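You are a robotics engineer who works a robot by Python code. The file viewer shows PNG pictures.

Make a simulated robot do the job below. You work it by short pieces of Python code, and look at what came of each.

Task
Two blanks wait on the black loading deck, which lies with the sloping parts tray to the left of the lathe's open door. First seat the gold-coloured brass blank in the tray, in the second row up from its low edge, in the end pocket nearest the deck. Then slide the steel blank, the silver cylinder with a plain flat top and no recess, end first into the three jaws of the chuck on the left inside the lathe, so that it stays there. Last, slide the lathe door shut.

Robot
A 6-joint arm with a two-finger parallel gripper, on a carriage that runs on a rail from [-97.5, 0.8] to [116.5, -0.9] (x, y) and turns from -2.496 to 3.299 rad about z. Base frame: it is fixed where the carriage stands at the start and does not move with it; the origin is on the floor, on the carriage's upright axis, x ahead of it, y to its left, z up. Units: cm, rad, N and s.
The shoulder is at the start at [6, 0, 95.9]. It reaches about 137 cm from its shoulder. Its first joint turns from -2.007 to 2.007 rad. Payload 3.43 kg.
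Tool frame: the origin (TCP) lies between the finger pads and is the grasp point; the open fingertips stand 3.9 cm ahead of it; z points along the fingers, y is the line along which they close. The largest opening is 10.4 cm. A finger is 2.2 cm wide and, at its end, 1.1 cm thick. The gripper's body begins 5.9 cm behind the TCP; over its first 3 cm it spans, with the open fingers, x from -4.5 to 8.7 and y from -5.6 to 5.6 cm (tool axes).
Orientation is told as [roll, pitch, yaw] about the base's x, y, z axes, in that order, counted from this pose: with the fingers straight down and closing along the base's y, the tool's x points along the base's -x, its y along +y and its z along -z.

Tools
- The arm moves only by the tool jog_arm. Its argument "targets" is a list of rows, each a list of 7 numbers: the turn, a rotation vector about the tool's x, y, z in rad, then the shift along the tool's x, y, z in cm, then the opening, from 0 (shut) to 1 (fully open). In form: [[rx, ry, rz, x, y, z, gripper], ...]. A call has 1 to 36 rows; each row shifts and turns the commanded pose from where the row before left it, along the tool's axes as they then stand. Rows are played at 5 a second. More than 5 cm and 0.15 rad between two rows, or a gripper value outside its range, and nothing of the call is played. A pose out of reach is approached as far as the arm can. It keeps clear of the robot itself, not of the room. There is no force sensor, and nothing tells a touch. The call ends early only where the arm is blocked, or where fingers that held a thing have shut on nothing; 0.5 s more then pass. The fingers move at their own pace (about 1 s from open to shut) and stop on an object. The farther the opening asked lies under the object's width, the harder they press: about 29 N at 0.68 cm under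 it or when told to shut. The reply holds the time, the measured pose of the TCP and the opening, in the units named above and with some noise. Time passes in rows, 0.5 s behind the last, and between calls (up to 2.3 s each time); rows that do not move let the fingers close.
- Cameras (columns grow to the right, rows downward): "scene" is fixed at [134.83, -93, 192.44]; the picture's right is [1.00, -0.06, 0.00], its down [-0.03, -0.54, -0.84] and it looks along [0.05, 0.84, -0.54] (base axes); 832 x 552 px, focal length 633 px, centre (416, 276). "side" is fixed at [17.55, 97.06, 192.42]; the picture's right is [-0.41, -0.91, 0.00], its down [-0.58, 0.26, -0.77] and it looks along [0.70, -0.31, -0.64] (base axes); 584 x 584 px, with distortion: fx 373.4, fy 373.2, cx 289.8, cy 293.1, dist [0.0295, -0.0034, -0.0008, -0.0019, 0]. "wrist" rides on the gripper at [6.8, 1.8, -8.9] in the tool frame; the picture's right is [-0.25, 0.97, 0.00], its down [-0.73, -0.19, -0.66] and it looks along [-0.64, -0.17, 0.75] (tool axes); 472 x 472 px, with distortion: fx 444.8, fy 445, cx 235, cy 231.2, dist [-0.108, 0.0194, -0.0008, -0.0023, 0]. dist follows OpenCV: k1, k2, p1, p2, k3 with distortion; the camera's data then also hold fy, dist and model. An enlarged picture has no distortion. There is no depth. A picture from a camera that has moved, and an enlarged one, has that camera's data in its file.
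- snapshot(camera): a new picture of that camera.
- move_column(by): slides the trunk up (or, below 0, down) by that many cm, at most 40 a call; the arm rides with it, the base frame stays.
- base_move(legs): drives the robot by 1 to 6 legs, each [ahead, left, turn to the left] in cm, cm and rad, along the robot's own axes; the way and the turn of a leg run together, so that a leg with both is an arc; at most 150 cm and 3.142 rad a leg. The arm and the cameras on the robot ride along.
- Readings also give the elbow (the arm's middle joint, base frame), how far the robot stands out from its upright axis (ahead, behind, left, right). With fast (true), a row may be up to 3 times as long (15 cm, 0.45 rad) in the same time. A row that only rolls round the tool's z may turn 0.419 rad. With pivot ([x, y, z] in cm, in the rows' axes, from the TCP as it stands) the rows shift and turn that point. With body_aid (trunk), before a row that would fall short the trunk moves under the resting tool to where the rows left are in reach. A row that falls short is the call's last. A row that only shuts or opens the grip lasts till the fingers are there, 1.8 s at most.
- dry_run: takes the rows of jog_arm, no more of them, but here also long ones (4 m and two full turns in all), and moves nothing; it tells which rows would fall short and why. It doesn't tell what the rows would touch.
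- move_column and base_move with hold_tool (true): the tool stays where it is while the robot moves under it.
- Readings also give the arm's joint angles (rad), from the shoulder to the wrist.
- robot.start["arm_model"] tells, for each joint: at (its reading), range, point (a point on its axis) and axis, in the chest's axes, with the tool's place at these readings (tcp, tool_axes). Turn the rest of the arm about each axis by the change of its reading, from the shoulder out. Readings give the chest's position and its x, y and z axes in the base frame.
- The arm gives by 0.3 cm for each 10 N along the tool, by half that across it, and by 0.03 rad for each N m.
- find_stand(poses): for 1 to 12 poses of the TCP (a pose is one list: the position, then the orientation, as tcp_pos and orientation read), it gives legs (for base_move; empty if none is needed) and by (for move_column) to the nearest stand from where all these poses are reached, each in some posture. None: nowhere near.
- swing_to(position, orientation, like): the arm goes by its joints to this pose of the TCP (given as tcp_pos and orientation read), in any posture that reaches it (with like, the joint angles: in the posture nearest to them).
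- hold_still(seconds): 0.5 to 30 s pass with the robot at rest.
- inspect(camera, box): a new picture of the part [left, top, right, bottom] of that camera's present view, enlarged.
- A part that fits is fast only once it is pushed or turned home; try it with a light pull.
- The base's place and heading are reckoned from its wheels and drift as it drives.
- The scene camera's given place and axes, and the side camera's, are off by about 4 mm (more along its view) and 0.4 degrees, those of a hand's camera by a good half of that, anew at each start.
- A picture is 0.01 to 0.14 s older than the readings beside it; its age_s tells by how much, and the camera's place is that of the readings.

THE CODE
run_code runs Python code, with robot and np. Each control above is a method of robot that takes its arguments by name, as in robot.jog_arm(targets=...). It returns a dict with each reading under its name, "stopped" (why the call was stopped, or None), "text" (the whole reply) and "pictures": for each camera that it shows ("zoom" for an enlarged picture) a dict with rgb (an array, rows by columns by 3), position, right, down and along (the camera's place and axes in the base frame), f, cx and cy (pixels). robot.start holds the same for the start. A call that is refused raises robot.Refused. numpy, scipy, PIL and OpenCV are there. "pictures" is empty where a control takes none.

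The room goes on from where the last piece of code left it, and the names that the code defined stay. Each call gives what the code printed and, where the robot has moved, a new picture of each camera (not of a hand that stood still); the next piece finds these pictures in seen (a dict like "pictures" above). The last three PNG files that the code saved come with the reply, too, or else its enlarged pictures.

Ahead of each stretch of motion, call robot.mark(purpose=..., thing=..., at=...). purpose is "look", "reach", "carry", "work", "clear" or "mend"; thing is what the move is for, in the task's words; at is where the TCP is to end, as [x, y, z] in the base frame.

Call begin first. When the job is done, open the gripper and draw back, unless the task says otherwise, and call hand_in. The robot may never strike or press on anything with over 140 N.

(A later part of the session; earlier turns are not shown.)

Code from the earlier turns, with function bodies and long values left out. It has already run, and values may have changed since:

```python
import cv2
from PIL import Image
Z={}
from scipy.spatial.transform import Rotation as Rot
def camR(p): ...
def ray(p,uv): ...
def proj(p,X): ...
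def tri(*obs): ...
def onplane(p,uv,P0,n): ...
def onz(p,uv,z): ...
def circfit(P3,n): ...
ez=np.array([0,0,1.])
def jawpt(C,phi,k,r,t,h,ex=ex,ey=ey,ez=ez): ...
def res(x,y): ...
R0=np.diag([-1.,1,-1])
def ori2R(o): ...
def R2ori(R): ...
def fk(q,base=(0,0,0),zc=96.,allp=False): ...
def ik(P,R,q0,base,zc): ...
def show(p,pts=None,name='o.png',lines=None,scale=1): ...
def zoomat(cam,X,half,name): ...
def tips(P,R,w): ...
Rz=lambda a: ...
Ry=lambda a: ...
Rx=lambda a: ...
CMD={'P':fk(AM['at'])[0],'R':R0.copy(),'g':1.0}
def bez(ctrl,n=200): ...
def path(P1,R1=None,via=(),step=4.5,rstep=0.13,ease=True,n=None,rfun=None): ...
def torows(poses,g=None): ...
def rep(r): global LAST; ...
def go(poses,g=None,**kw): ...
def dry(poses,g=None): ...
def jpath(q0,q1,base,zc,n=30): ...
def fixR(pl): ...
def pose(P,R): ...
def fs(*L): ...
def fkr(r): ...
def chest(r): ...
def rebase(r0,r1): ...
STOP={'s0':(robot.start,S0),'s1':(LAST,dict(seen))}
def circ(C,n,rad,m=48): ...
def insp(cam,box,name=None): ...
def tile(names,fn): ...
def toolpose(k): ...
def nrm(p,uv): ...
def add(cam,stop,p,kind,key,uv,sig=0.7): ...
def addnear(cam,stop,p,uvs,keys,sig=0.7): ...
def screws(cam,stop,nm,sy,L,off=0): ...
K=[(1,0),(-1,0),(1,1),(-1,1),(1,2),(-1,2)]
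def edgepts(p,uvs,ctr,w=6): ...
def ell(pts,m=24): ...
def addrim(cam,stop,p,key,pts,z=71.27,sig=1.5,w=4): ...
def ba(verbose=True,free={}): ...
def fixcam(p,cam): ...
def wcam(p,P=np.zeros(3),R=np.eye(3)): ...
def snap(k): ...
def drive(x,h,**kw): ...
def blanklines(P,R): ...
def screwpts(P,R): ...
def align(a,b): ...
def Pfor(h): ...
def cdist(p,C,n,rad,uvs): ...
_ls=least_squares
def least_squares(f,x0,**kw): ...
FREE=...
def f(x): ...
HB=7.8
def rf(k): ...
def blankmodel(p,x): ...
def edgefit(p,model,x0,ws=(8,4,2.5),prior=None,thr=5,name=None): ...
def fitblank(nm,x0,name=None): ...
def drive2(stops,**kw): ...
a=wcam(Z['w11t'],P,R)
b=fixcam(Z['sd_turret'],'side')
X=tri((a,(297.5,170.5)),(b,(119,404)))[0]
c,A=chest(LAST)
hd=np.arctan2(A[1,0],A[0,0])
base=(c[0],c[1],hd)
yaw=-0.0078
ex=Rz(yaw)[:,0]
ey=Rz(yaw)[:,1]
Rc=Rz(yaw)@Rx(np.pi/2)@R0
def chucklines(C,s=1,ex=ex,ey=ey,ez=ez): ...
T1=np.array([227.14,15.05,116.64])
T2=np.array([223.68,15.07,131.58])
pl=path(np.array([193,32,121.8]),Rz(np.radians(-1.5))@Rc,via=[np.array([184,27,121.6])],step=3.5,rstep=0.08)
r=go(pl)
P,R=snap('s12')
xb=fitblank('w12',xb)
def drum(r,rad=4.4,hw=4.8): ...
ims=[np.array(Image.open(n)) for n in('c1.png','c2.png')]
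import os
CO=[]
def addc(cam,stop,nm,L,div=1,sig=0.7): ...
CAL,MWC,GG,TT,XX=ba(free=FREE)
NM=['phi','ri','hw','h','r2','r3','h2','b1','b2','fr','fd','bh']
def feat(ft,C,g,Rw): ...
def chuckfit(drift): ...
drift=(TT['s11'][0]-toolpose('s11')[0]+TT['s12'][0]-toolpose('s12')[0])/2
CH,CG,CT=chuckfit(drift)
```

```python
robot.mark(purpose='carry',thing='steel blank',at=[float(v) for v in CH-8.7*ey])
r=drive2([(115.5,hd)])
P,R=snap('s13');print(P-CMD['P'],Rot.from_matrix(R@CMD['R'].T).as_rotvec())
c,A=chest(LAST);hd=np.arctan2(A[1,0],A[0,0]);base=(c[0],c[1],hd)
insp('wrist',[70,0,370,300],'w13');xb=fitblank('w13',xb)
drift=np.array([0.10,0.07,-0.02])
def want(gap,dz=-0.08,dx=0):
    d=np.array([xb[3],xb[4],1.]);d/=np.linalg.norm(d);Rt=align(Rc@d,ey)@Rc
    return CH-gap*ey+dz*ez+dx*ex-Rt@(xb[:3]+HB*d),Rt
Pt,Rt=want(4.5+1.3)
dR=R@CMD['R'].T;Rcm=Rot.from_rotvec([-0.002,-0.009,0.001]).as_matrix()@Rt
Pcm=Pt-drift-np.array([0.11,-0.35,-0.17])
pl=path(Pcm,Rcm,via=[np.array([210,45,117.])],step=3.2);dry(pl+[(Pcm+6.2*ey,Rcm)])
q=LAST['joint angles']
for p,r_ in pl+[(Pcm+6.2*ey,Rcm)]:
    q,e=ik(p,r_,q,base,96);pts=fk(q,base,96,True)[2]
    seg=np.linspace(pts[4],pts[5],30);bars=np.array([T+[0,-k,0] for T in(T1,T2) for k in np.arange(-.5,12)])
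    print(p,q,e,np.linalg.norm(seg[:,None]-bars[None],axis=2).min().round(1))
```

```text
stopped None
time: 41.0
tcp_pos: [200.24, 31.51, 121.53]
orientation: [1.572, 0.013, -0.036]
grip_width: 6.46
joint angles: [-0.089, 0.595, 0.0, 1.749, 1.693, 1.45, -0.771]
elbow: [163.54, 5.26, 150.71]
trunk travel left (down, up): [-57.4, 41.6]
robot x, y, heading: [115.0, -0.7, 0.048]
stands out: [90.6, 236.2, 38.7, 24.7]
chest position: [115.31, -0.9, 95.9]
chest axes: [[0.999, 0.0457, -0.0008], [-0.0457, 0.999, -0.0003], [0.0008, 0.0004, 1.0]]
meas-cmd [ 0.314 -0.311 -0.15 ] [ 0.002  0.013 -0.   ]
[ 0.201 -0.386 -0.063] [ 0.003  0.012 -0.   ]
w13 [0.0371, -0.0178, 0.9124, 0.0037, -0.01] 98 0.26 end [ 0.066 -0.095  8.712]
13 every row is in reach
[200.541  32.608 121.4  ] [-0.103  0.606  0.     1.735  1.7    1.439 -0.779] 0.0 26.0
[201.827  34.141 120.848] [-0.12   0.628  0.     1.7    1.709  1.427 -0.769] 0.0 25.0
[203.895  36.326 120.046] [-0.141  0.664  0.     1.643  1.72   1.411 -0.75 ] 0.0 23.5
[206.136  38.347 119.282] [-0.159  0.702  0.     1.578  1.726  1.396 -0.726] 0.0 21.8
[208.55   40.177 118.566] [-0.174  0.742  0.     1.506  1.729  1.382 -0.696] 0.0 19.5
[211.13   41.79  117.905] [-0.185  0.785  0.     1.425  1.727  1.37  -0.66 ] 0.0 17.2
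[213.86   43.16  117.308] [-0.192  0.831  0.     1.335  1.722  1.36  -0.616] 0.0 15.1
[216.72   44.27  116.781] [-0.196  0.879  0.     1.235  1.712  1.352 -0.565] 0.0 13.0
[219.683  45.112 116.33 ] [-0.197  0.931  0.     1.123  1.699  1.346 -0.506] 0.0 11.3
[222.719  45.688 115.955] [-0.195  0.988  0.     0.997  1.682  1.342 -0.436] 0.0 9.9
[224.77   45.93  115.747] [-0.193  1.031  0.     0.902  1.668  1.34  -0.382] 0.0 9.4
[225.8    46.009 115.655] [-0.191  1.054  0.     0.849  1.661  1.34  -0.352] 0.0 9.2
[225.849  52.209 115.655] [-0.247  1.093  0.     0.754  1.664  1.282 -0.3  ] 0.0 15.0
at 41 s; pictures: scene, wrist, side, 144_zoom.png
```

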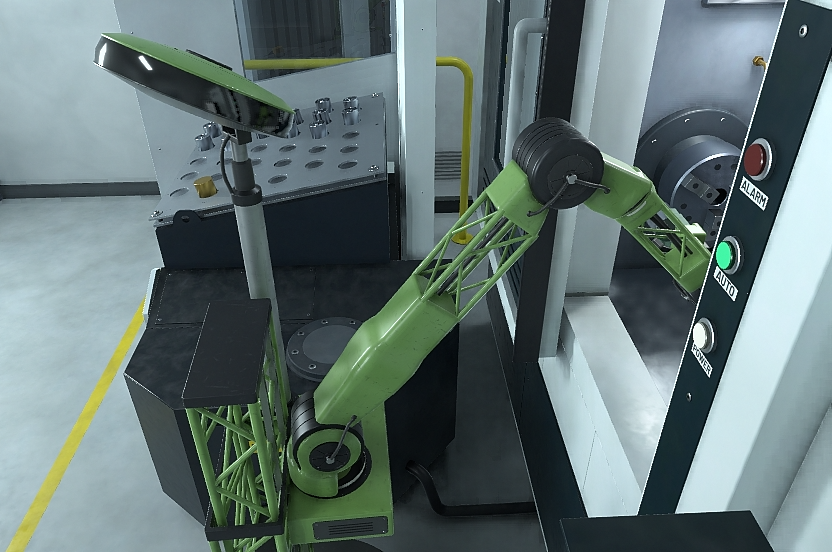

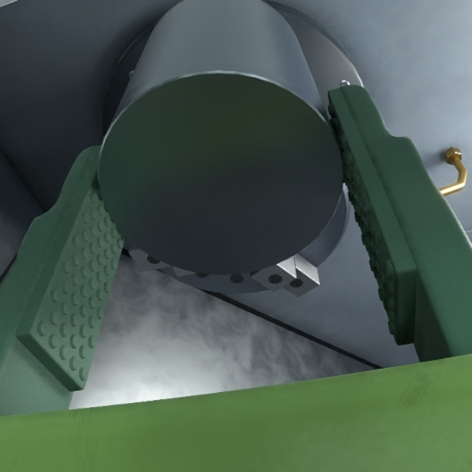

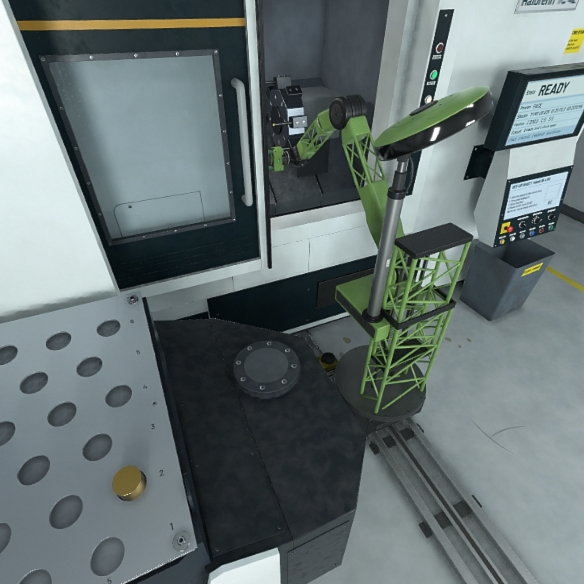

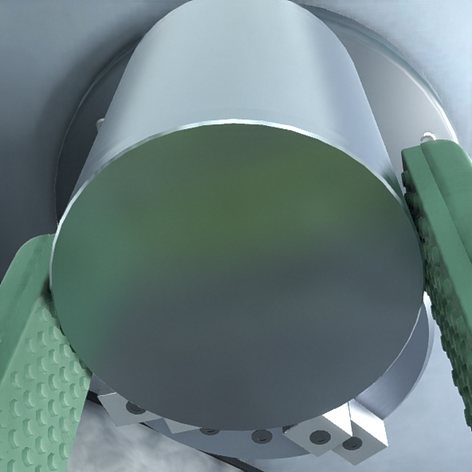

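```python
insp('wrist',[110,130,360,380],'w13t')
show(wcam(Z['w13t'],P+drift,R),None,'a.png',scale=2)
r=go(pl)
P,R=snap('s14');print(P-CMD['P'],Rot.from_matrix(R@CMD['R'].T).as_rotvec())
insp('wrist',[70,0,370,300],'w14');xb=fitblank('w14',xb)
insp('wrist',[0,0,200,200],'w14L');insp('wrist',[272,0,472,200],'w14R')
up=lambda n:cv2.resize(Z[n]['rgb'],None,fx=2,fy=2,interpolation=cv2.INTER_CUBIC)
Image.fromarray(up('w14L')).save('b.png');Image.fromarray(up('w14R')).save('c.png')
```

```text
stopped None
time: 43.9
tcp_pos: [226.01, 45.71, 115.17]
orientation: [1.58, 0.003, -0.008]
grip_width: 6.46
joint angles: [-0.188, 1.054, 0.0, 0.855, 1.662, 1.346, -0.347]
elbow: [181.97, 13.8, 126.06]
joints allow a turn about the tool's z of: [3.316, -2.618]
trunk travel left (down, up): [-57.4, 41.6]
robot x, y, heading: [115.04, -0.7, 0.048]
stands out: [117.1, 236.2, 44.8, 24.7]
chest position: [115.35, -0.89, 95.91]
chest axes: [[0.999, 0.0457, -0.0009], [-0.0457, 0.999, -0.0004], [0.0009, 0.0004, 1.0]]
meas-cmd [ 0.21  -0.299 -0.485] [0.001 0.012 0.003]
[ 0.105 -0.299 -0.41 ] [0.002 0.012 0.003]
w14 [0.0367, -0.0174, 0.9087, 0.0034, -0.0096] 95 0.28 end [ 0.063 -0.093  8.709]
at 44 s; pictures: scene, wrist, side, a.png, b.png, c.png
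```

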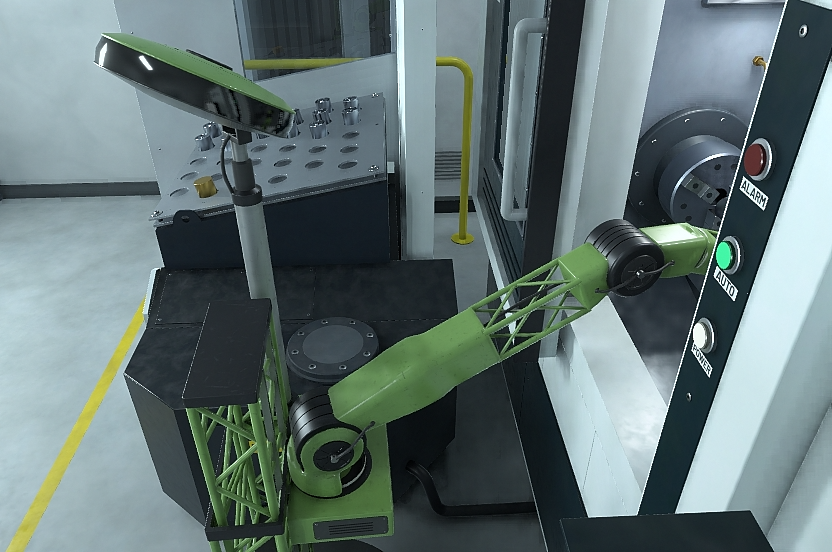

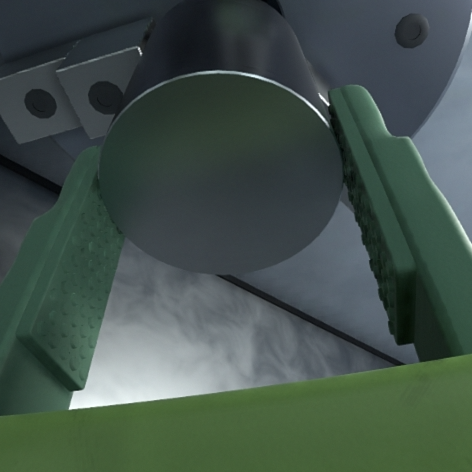

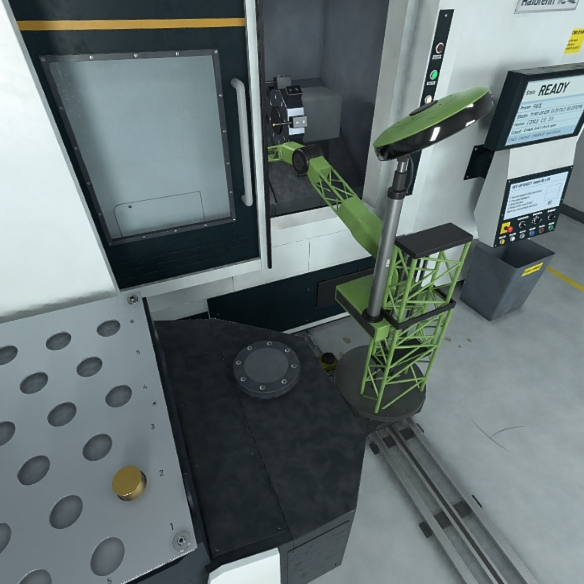

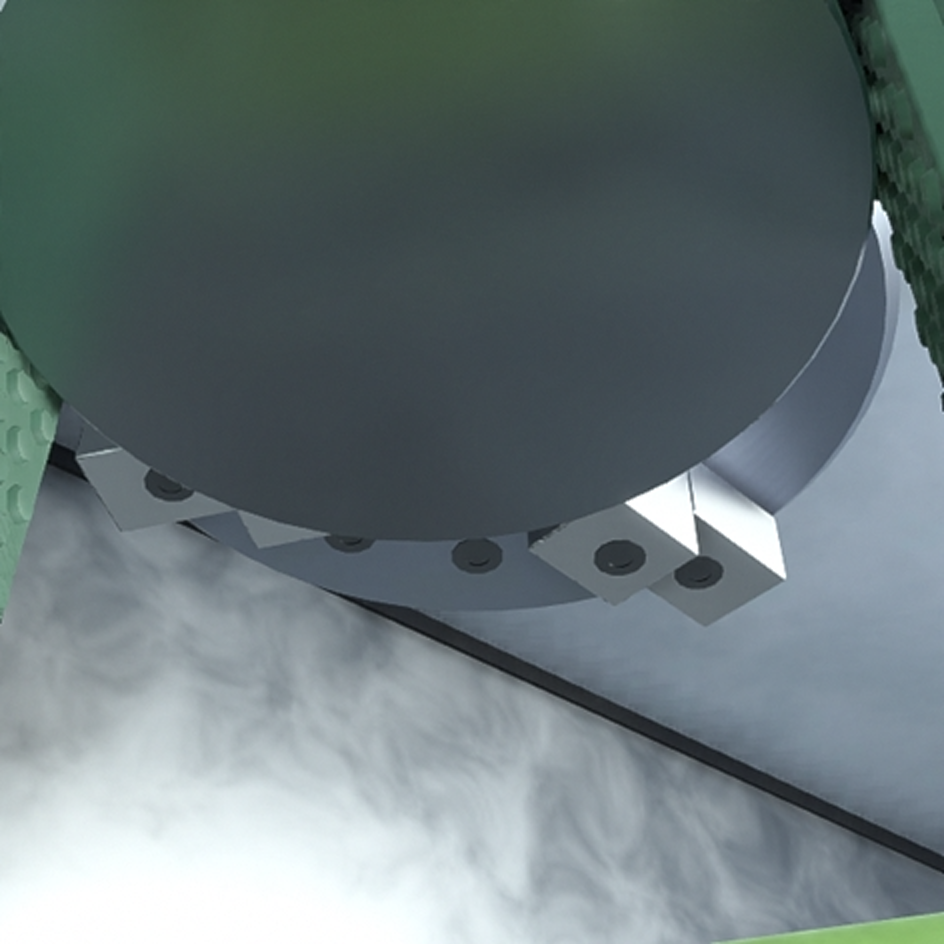

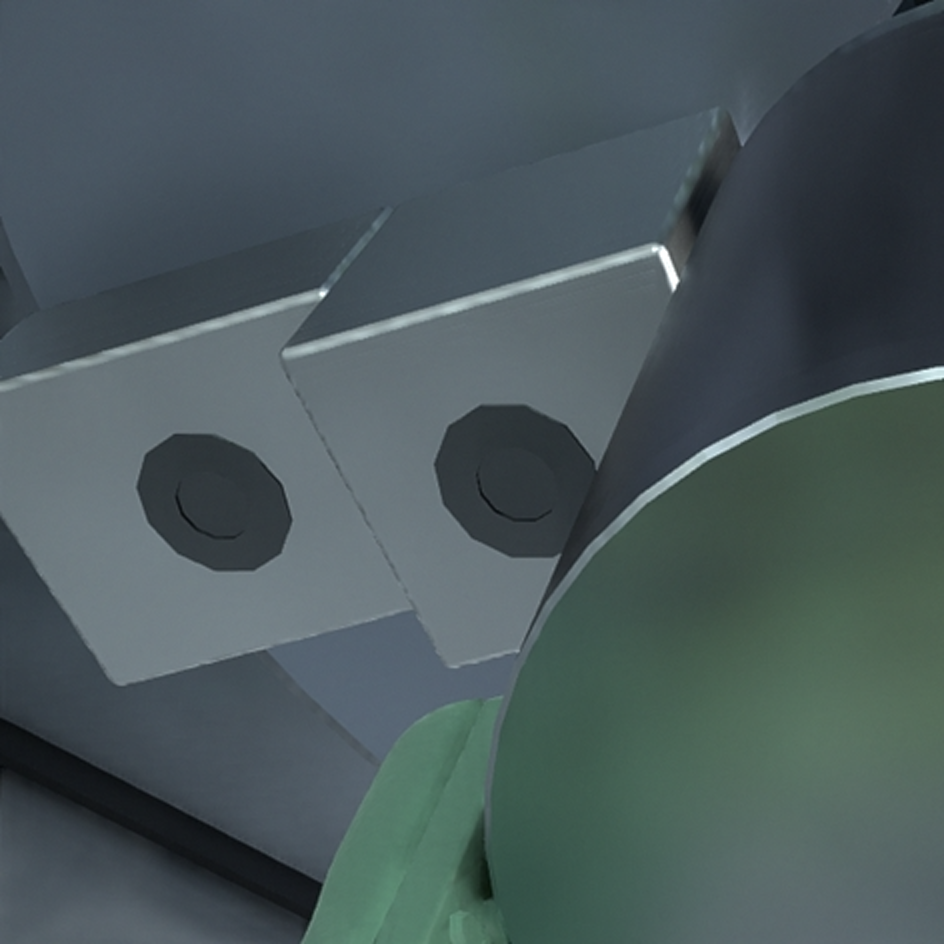

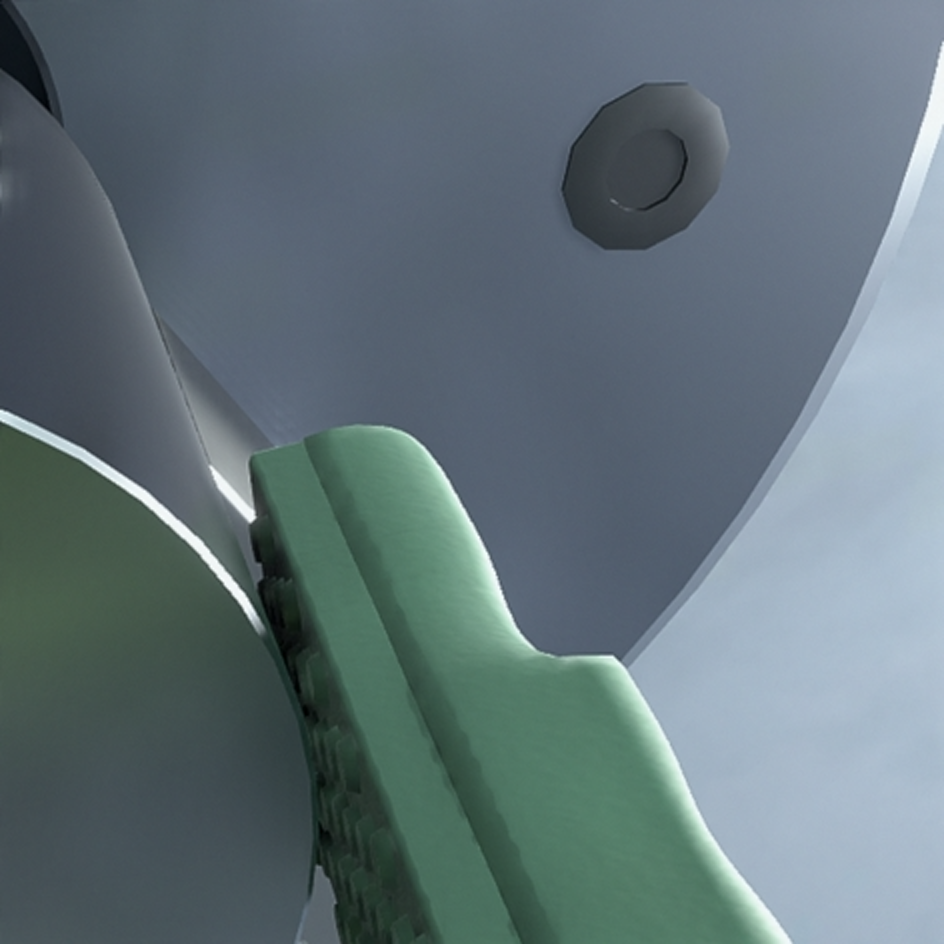

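```python
addc('wrist','s13','w13t',[((0,'r3',-1,'h2'),(75,457)),((0,'r3',1,'h2'),(122,532)),((0,'r2',1,'h'),(260,549)),((0,'fb',1,0),(477.5,555.5)),((1,'ri',-1,'h'),(530,547)),((1,'r2',-1,'h'),(612,605)),((1,'r2',1,'h'),(698,554)),((1,'b1',0,'h'),(620,557.5)),((1,'b2',0,'h2'),(698.5,572)),((1,'r3',1,'h2'),(786,576)),((1,'r3',-1,'h2'),(706,626))],div=2,sig=0.6)
addc('wrist','s14','w14L',[((0,'ri',-1,'h'),(660,248)),((0,'r2',-1,'h'),(282,354)),((0,'r2',1,'h'),(449,670)),((0,'r3',1,'h2'),(117,688)),((0,'b2',0,'h2'),(214.5,502)),((0,'b1',0,'h'),(517,481)),((0,'ri',-1,0),(722,108)),((0,'r2',-1,0),(390,208))],div=2,sig=0.9)
addc('wrist','s14','w14R',[((1,'fb',-1,0),(646,166))],div=2,sig=0.9)
CH,CG,CT=chuckfit(drift)
def rel(P,R):
    d=np.array([xb[3],xb[4],1.]);d/=np.linalg.norm(d);W=Rz(yaw)
    print('end',W.T@(P+R@(xb[:3]+HB*d)-CH),'near end',W.T@(P+R@xb[:3]-CH),'axis',W.T@R@d,'tips',W.T@(P+3.9*R[:,2]-CH))
rel(*CT['s14']);print(CT['s14'][0]-CMD['P'],CT['s14'][0]-P)
```

```text
rms 1.0877918430205074 C [226.024  60.129 115.592] {'phi': -0.0, 'ri': 3.615, 'hw': 1.707, 'h': 4.495, 'r2': 7.471, 'r3': 12.16, 'h2': 2.699, 'b1': 5.83, 'b2': 9.818, 'fr': 9.212, 'fd': 0.243, 'bh': 0.039} drift [-0.005 -0.069 -0.004] [ 0.096  1.085 -1.203] [-0.011 -0.001  0.012 -0.    -0.     0.    -0.012 -0.002  0.014 -0.
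 -0.    -0.     0.023 -0.005 -0.029  0.001  0.001 -0.   ]
w12t (1, 'ri', 1, 0) [ 0.088 -3.183]
w14L (0, 'r2', -1, 0) [ 5.666 -2.092]
end [ 0.063 -5.712 -0.406] near end [  0.077 -13.512  -0.41 ] axis [-0.002  1.     0.001] tips [  0.119 -10.521  -0.362]
[ 0.223 -0.302 -0.464] [ 0.118 -0.003 -0.053]
at 44 s; pictures: none, as the robot has not moved
```

```python
P0=CMD['P'].copy();corr=0.33*ez-0.06*ex
pl=[(P0+corr*k+h*ey,CMD['R']) for k,h in [(.7,.2),(1,.5),(1,.9),(1,1.4),(1,2.1),(1,3.0),(1,3.9),(1,4.7),(1,5.3),(1,5.7),(1,5.95)]]
robot.mark(purpose='carry',thing='steel blank',at=[float(v) for v in pl[-1][0]])
r=go(pl)
P,R=snap('s15');print(P-CMD['P'],Rot.from_matrix(R@CMD['R'].T).as_rotvec())
insp('wrist',[70,0,370,300],'w15');xb=fitblank('w15',xb)
dP=CT['s14'][0]-toolpose('s14')[0];dRr=CT['s14'][1]@toolpose('s14')[1].T
rel(P+dP,dRr@R)
def chl():
    g=CG;L=[]
    for k in range(3):
        J=lambda r,t,h:feat((k,r,t,h),CH,g,Rz(yaw))
        L.append(np.array([J('ri',-1,'h'),J('ri',1,'h'),J('r2',1,'h'),J('r2',-1,'h'),J('ri',-1,'h'),J('ri',-1,0)]))
        L.append(circ(J('b1',0,'h'),ey,.8));L+= [circ(J('fb',t,0),ey,1.0) for t in(-1,1)]
    return L
show(wcam(STOP['s15'][1]['wrist'],P+dP,dRr@R),None,'a.png',chl(),scale=2)
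show(fixcam(insp('scene',[680,172,740,244],'c15'),'scene'),None,'b.png',[circ(CH-0.1*ez,ey,3.25)])
```

```text
stopped None
time: 46.3
tcp_pos: [226.08, 51.11, 115.4]
orientation: [1.582, 0.003, -0.008]
grip_width: 6.46
joint angles: [-0.237, 1.093, 0.0, 0.759, 1.665, 1.295, -0.293]
elbow: [182.04, 17.28, 123.67]
joints allow a turn about the tool's z of: [3.316, -2.618]
trunk travel left (down, up): [-57.4, 41.6]
robot x, y, heading: [115.04, -0.7, 0.048]
stands out: [117.6, 236.2, 50.4, 24.7]
chest position: [115.36, -0.9, 95.9]
chest axes: [[0.999, 0.0451, -0.001], [-0.0451, 0.999, -0.0002], [0.001, 0.0003, 1.0]]
meas-cmd [ 0.293 -0.849 -0.585] [0.003 0.012 0.003]
[ 0.338 -0.808 -0.549] [0.003 0.012 0.001]
w15 [0.0381, -0.0198, 0.8962, 0.0024, -0.0088] 92 0.23 end [ 0.057 -0.089  8.696]
end [ 0.26  -0.282 -0.193] near end [ 0.254 -8.082 -0.219] axis [0.001 1.    0.003] tips [ 0.302 -5.079 -0.163]
at 46 s; pictures: scene, wrist, side, a.png, b.png
```

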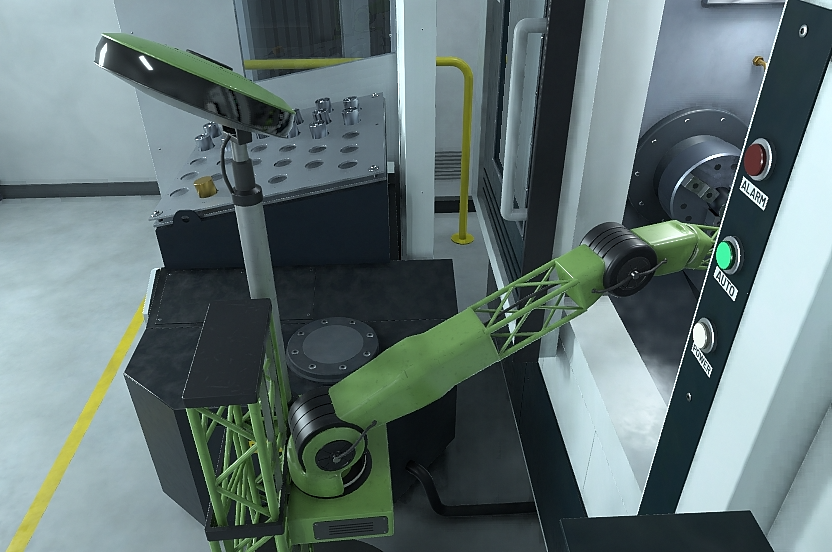

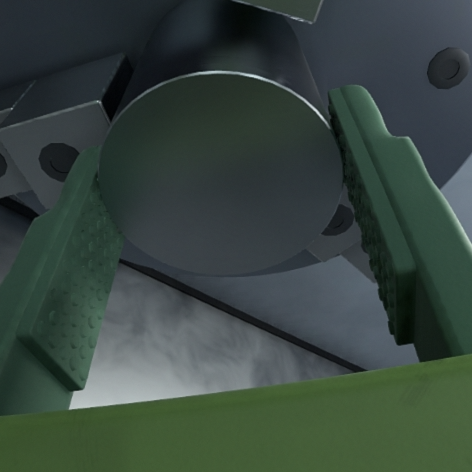

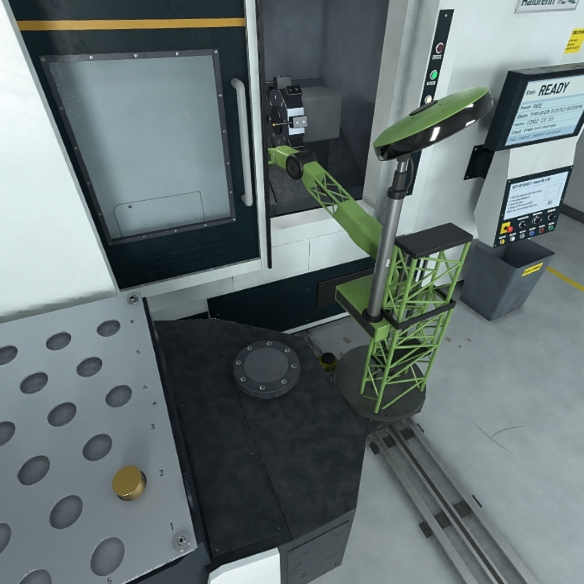

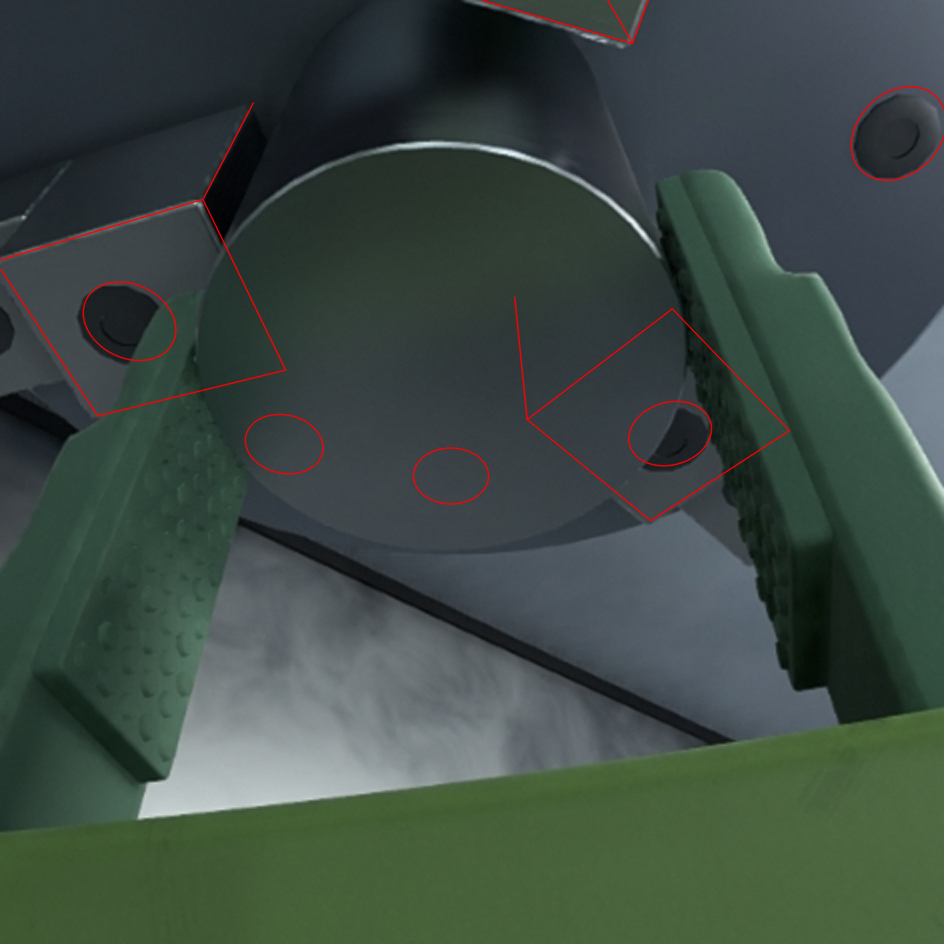

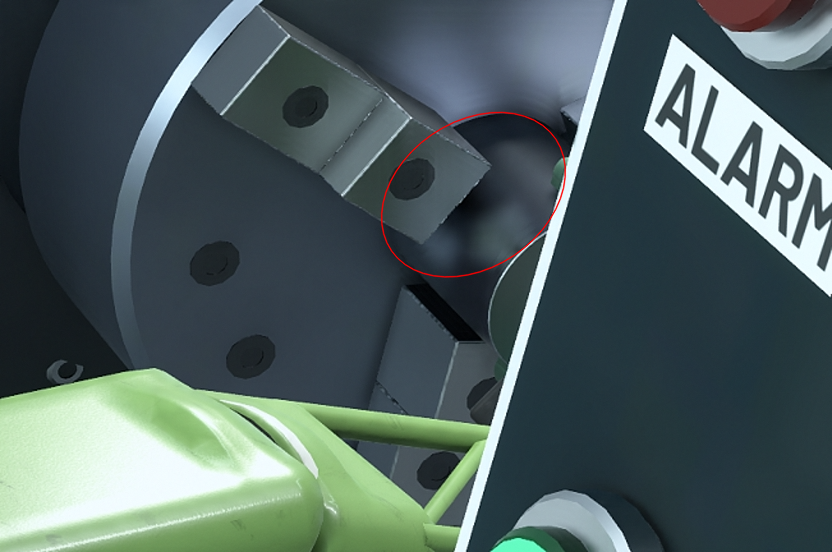

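```python
insp('wrist',[0,20,200,220],'w15L');insp('wrist',[222,0,472,250],'w15R')
Image.fromarray(up('w15L')).save('b.png');Image.fromarray(up('w15R')).save('c.png')
insp('scene',[700,182,730,220],'c15b')
im=(255*(Z['c15b']['rgb']/255.)**0.6).astype(np.uint8);Image.fromarray(im).save('a.png')
```

```text
at 46 s; pictures: b.png, c.png, a.png
```

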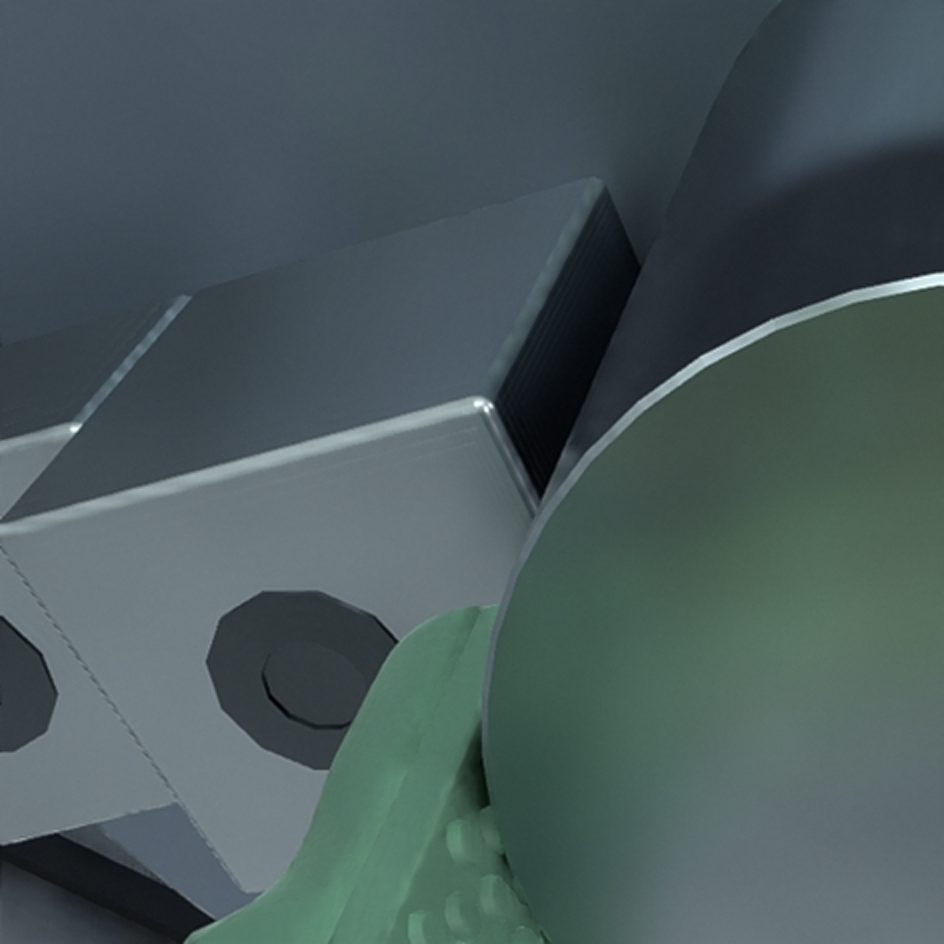

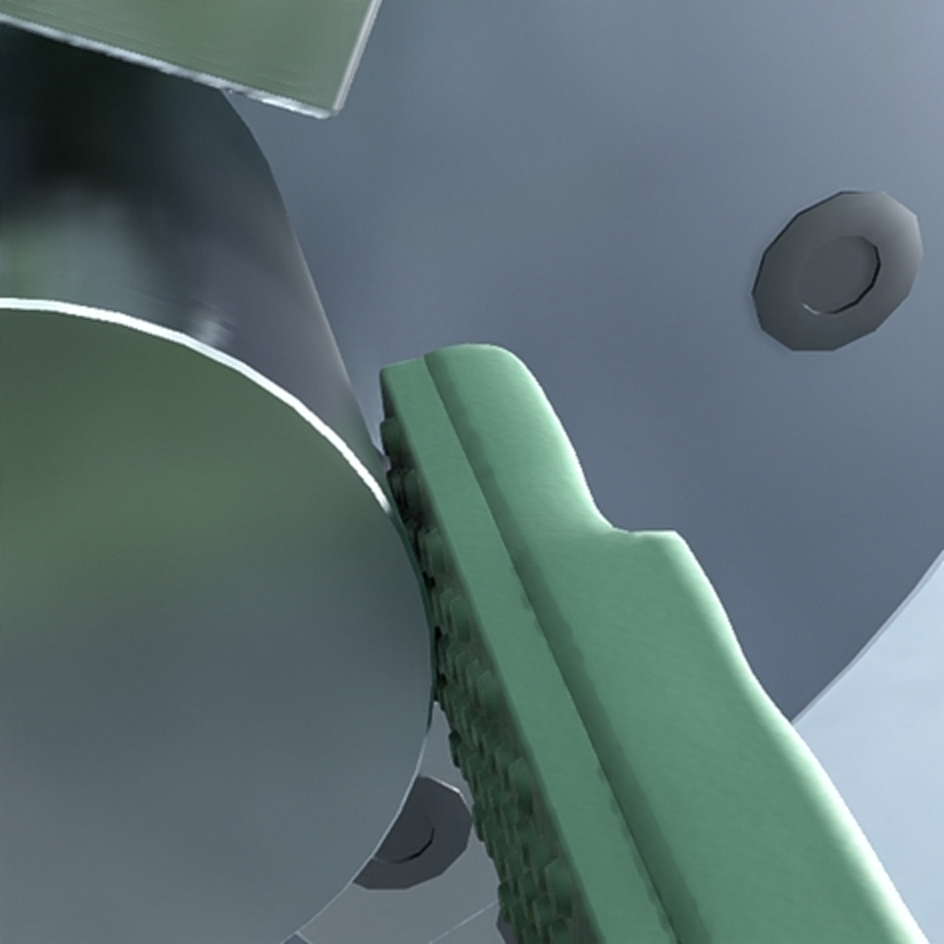

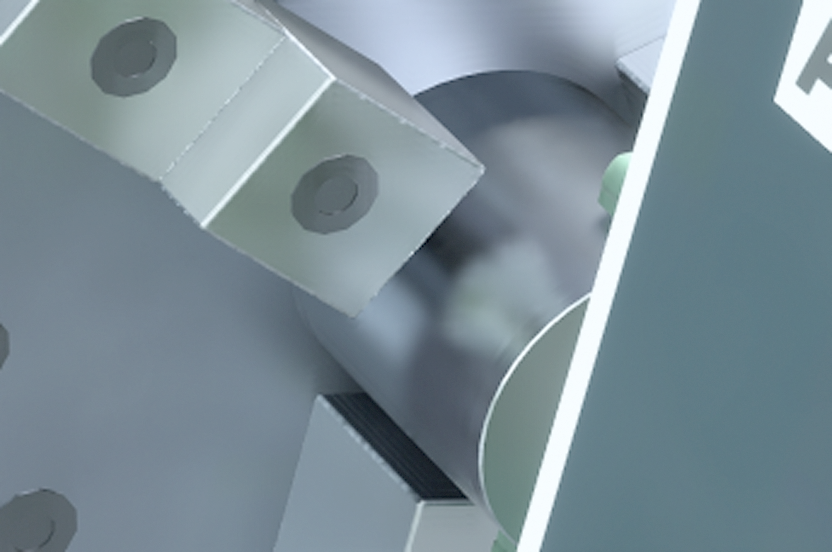

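```python
L15=[('w15L',(0,'ri',-1,'h'),(485,403)),('w15L',(0,'ri',-1,0),(598,178)),('w15L',(0,'b1',0,'h'),(308,680)),('w15L',(0,'r2',1,'h'),(246,895)),('w15R',(2,'ri',-1,'h'),(333,118)),('w15R',(1,'fb',-1,0),(837,271)),('w15R',(1,'b1',0,'h'),(400,832))]
def f(x):
    Pn,Rn=P+dP+x[:3],Rot.from_rotvec(x[3:]).as_matrix()@dRr@R
    return np.r_[np.concatenate([proj(wcam(Z[n],Pn,Rn),feat(ft,CH,CG,Rz(yaw)))[0]-np.array(uv)/2 for n,ft,uv in L15]),x[3:]/.002]
r_=_ls(f,np.zeros(6),x_scale=[.1]*3+[.002]*3);print(r_.x,r_.fun)
rel(P+dP+r_.x[:3],Rot.from_rotvec(r_.x[3:]).as_matrix()@dRr@R)
a=fixcam(Z['c15b'],'scene')
for gap in [0,.1,.2,.3]:
    f2=lambda x:np.r_[cdist(a,CH+x[0]*ex+x[1]*ez-(gap+.04)*ey,ey,3.25,[(420,92),(470,74),(515,70),(570,82),(610,110),(297,300),(312,337)]),cdist(a,CH+x[0]*ex+x[1]*ez-(gap+HB)*ey,ey,3.23,[(588,296),(540,330),(502,380),(482,450),(490,505)])]
    r2=_ls(f2,[.1,-.1],diff_step=1e-3);print(gap,r2.x,np.sqrt(np.mean(r2.fun**2)))
```

```text
[ 0.019  0.108  0.083 -0.001 -0.     0.   ] [-2.15   0.03  -0.533 -0.409  3.863  1.44  -1.156 -0.252  0.982 -1.169
  0.079  1.017 -1.38  -0.602 -0.387 -0.105  0.178]
end [ 0.275 -0.174 -0.117] near end [ 0.272 -7.974 -0.137] axis [0.    1.    0.003] tips [ 0.319 -4.971 -0.083]
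0 [ 0.29 -0.16] 2.11000216287753
0.1 [ 0.232 -0.11 ] 2.094142337829611
0.2 [ 0.173 -0.06 ] 2.0822705365696517
0.3 [ 0.115 -0.011] 2.074483023527955
at 46 s; pictures: none, as the robot has not moved
```

```python
P0=CMD['P'].copy();d=-0.36*ez-0.15*ex+0.15*ey
robot.mark(purpose='work',thing='steel blank',at=[float(v) for v in P0+d])
r=go([(P0+d*k,CMD['R']) for k in (.5,1)])
Pprev=P;P,R=snap('s16');print('moved',P-Pprev,P-CMD['P'],Rot.from_matrix(R@CMD['R'].T).as_rotvec())
insp('wrist',[70,0,370,300],'w16');xb=fitblank('w16',xb)
rel(P+dP+r_.x[:3],dRr@R)
insp('scene',[700,182,730,220],'c16b');insp('wrist',[0,20,200,220],'w16L')
gm=lambda n:(255*(Z[n]['rgb']/255.)**0.6).astype(np.uint8)
tile([gm('c15b')[:,200:700],gm('c16b')[:,200:700]],'a.png');tile(['w15L','w16L'],'b.png')
```

```text
stopped None
time: 47.0
tcp_pos: [226.03, 51.17, 115.19]
orientation: [1.585, 0.002, -0.013]
grip_width: 6.46
joint angles: [-0.237, 1.087, 0.0, 0.777, 1.674, 1.292, -0.307]
elbow: [182.09, 17.21, 124.05]
joints allow a turn about the tool's z of: [3.316, -2.618]
trunk travel left (down, up): [-57.4, 41.6]
robot x, y, heading: [115.04, -0.7, 0.048]
stands out: [117.4, 236.3, 50.4, 24.7]
chest position: [115.36, -0.92, 95.91]
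chest axes: [[0.999, 0.0453, -0.001], [-0.0453, 0.999, -0.0001], [0.001, 0.0001, 1.0]]
meas-cmd [ 0.392 -0.94  -0.435] [ 0.006  0.011 -0.002]
moved [-0.085  0.012 -0.161] [ 0.402 -0.948 -0.35 ] [ 0.006  0.012 -0.003]
w16 [0.0383, -0.0184, 0.8913, 0.0037, -0.0079] 94 0.27 end [ 0.068 -0.08   8.691]
end [ 0.218 -0.168 -0.238] near end [ 0.191 -7.968 -0.293] axis [0.003 1.    0.007] tips [ 0.251 -4.96  -0.23 ]
at 47 s; pictures: scene, wrist, side, a.png, b.png
```

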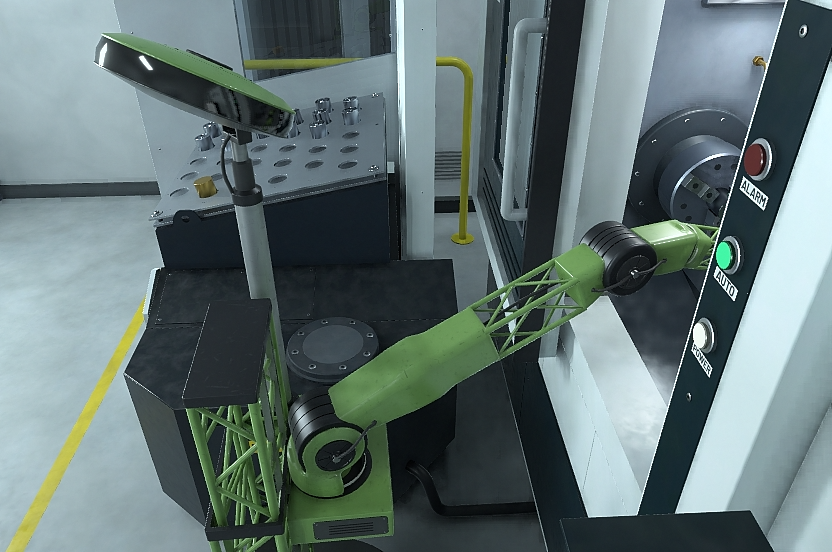

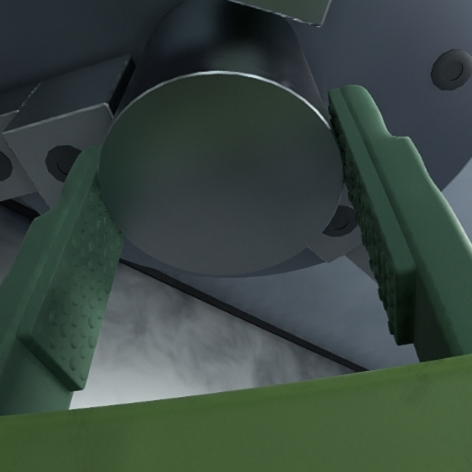

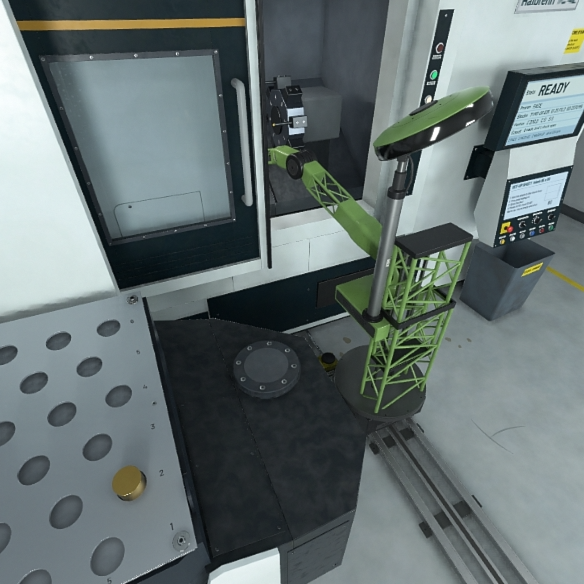

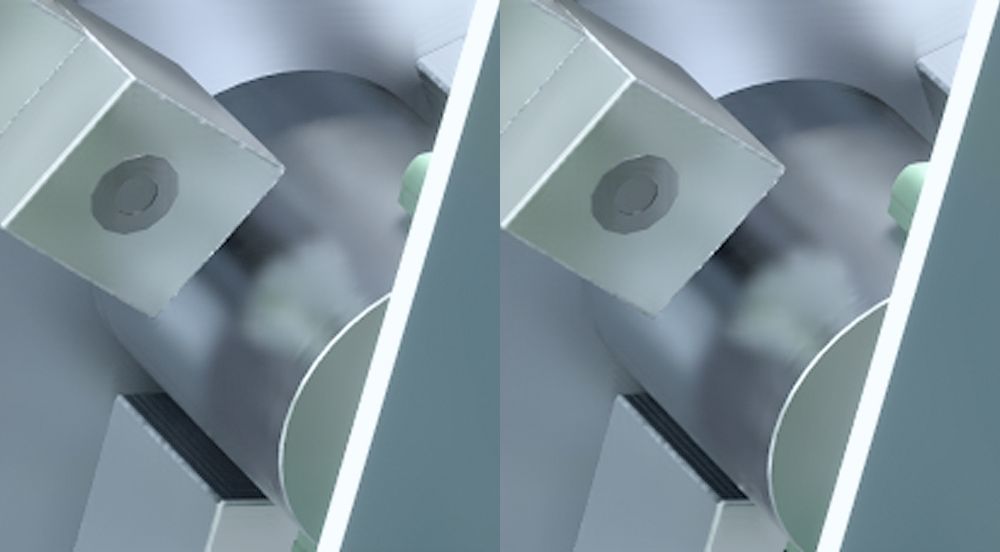

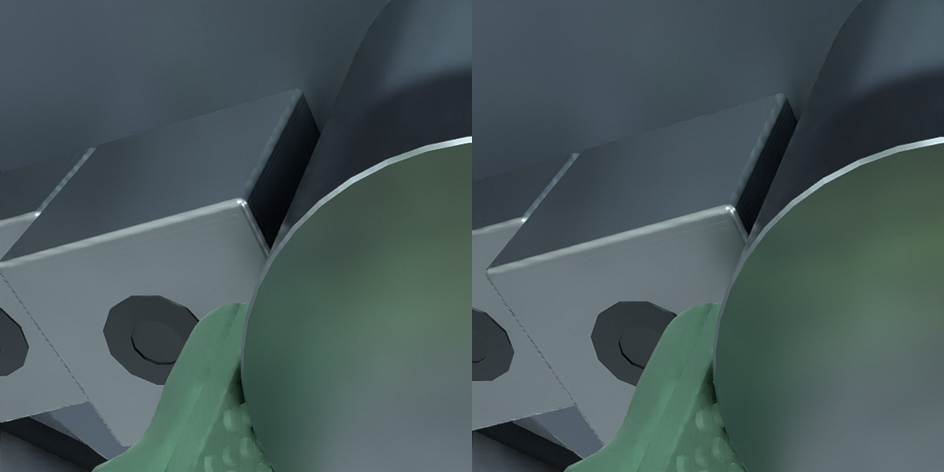

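```python
P1=CMD['P']-0.4*ey-0.15*ez
robot.mark(purpose='clear',thing='steel blank',at=[float(v) for v in P1])
r=go([(P1,CMD['R']),(P1,CMD['R'])],[0,0.88])
Pprev=P;P,R=snap('s17');print('moved',P-Pprev,P-CMD['P'],Rot.from_matrix(R@CMD['R'].T).as_rotvec())
insp('scene',[700,182,730,220],'c17b')
tile([gm('c16b')[:,200:700],gm('c17b')[:,200:700]],'a.png')
insp('wrist',[70,0,370,300],'w17');tile(['w16','w17'],'b.png')
```

```text
stopped None
time: 48.7
tcp_pos: [225.77, 51.3, 114.94]
orientation: [1.583, 0.002, -0.012]
grip_width: 9.16
joint angles: [-0.239, 1.091, 0.0, 0.778, 1.672, 1.293, -0.311]
elbow: [182.09, 16.92, 123.49]
joints allow a turn about the tool's z of: [3.316, -2.618]
trunk travel left (down, up): [-57.4, 41.6]
robot x, y, heading: [115.04, -0.7, 0.048]
stands out: [117.3, 236.2, 50.9, 24.7]
chest position: [115.27, -0.93, 95.91]
chest axes: [[0.999, 0.0457, 0.0001], [-0.0457, 0.999, 0.0], [-0.0001, 0.0, 1.0]]
meas-cmd [ 0.135 -0.41  -0.535] [ 0.004  0.011 -0.001]
moved [-0.239  0.129 -0.307] [ 0.165 -0.419 -0.507] [ 0.004  0.012 -0.001]
at 49 s; pictures: scene, wrist, side, a.png, b.png
```

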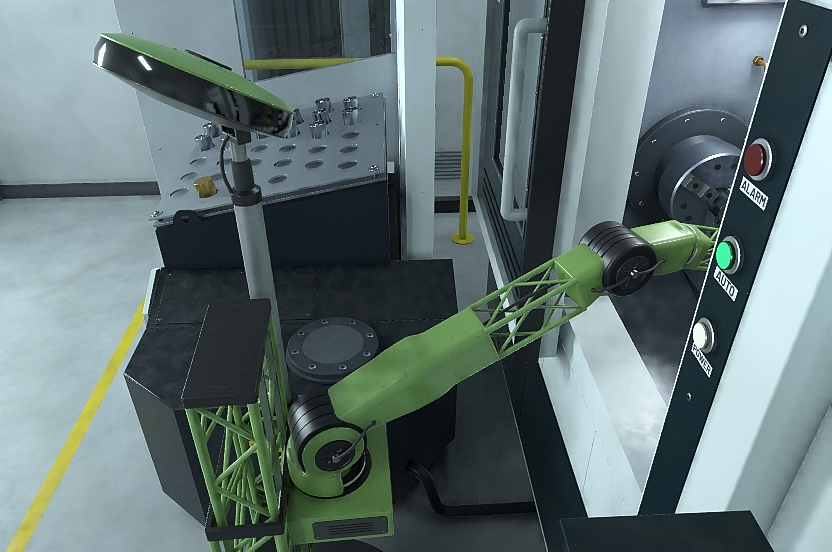

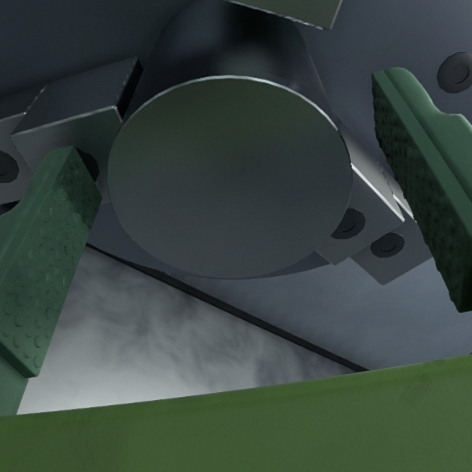

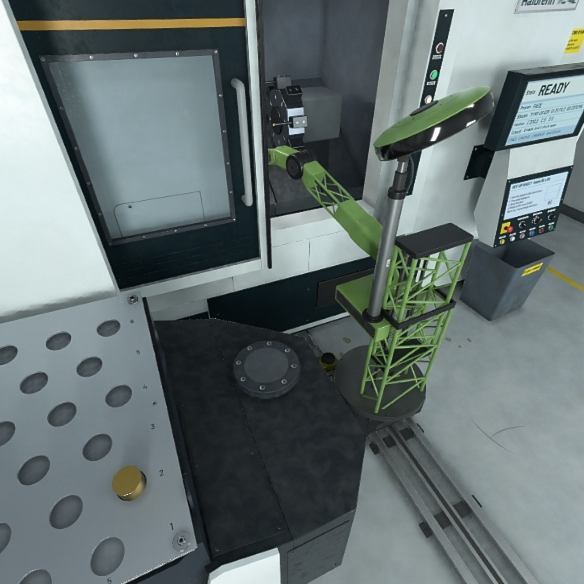

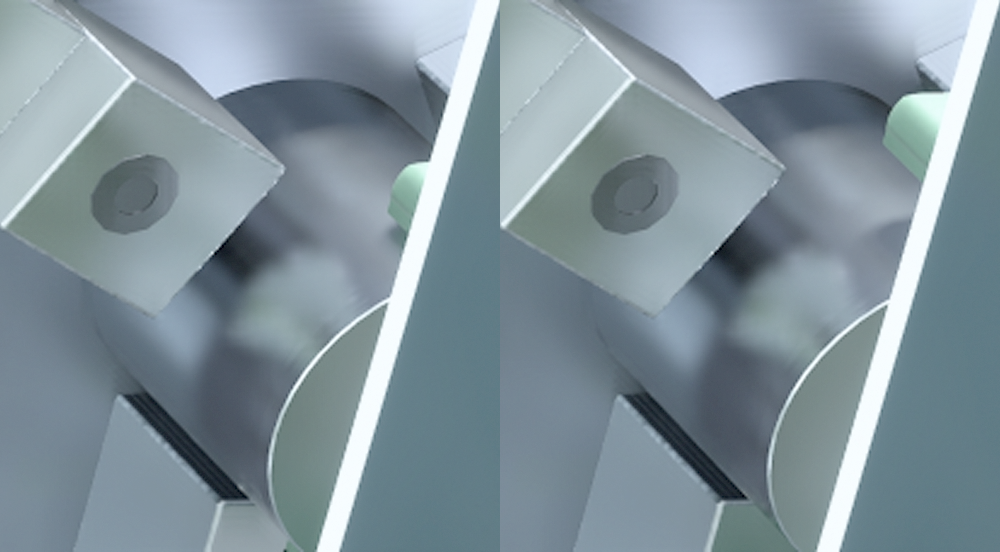

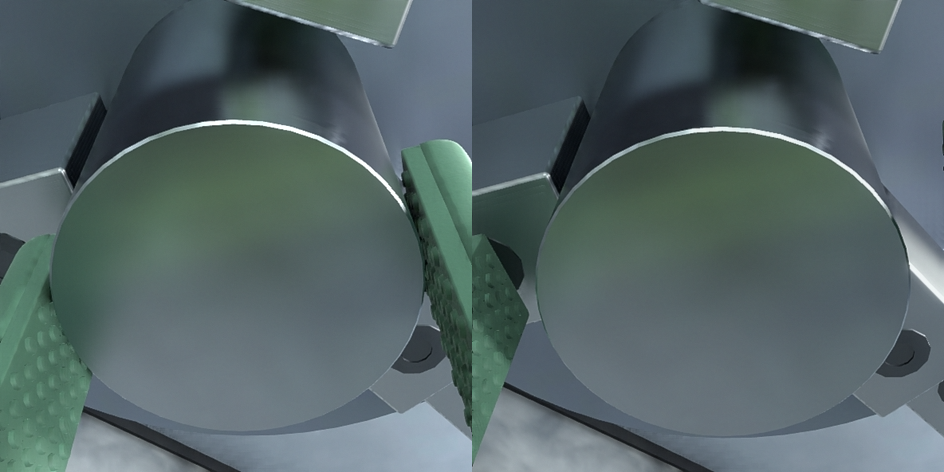

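```python
insp('scene',[470,140,590,230],'h_sc');insp('side',[215,150,285,220],'h_sd');tile(['h_sc','h_sd'],'a.png')
insp('scene',[480,0,600,90],'h_sc2');insp('side',[205,60,275,130],'h_sd2');tile(['h_sc2','h_sd2'],'b.png')
insp('scene',[470,310,590,390],'h_sc3');insp('side',[235,225,295,285],'h_sd3');tile(['h_sc3','h_sd3'],'c.png')
```

```text
at 49 s; pictures: a.png, b.png, c.png
```

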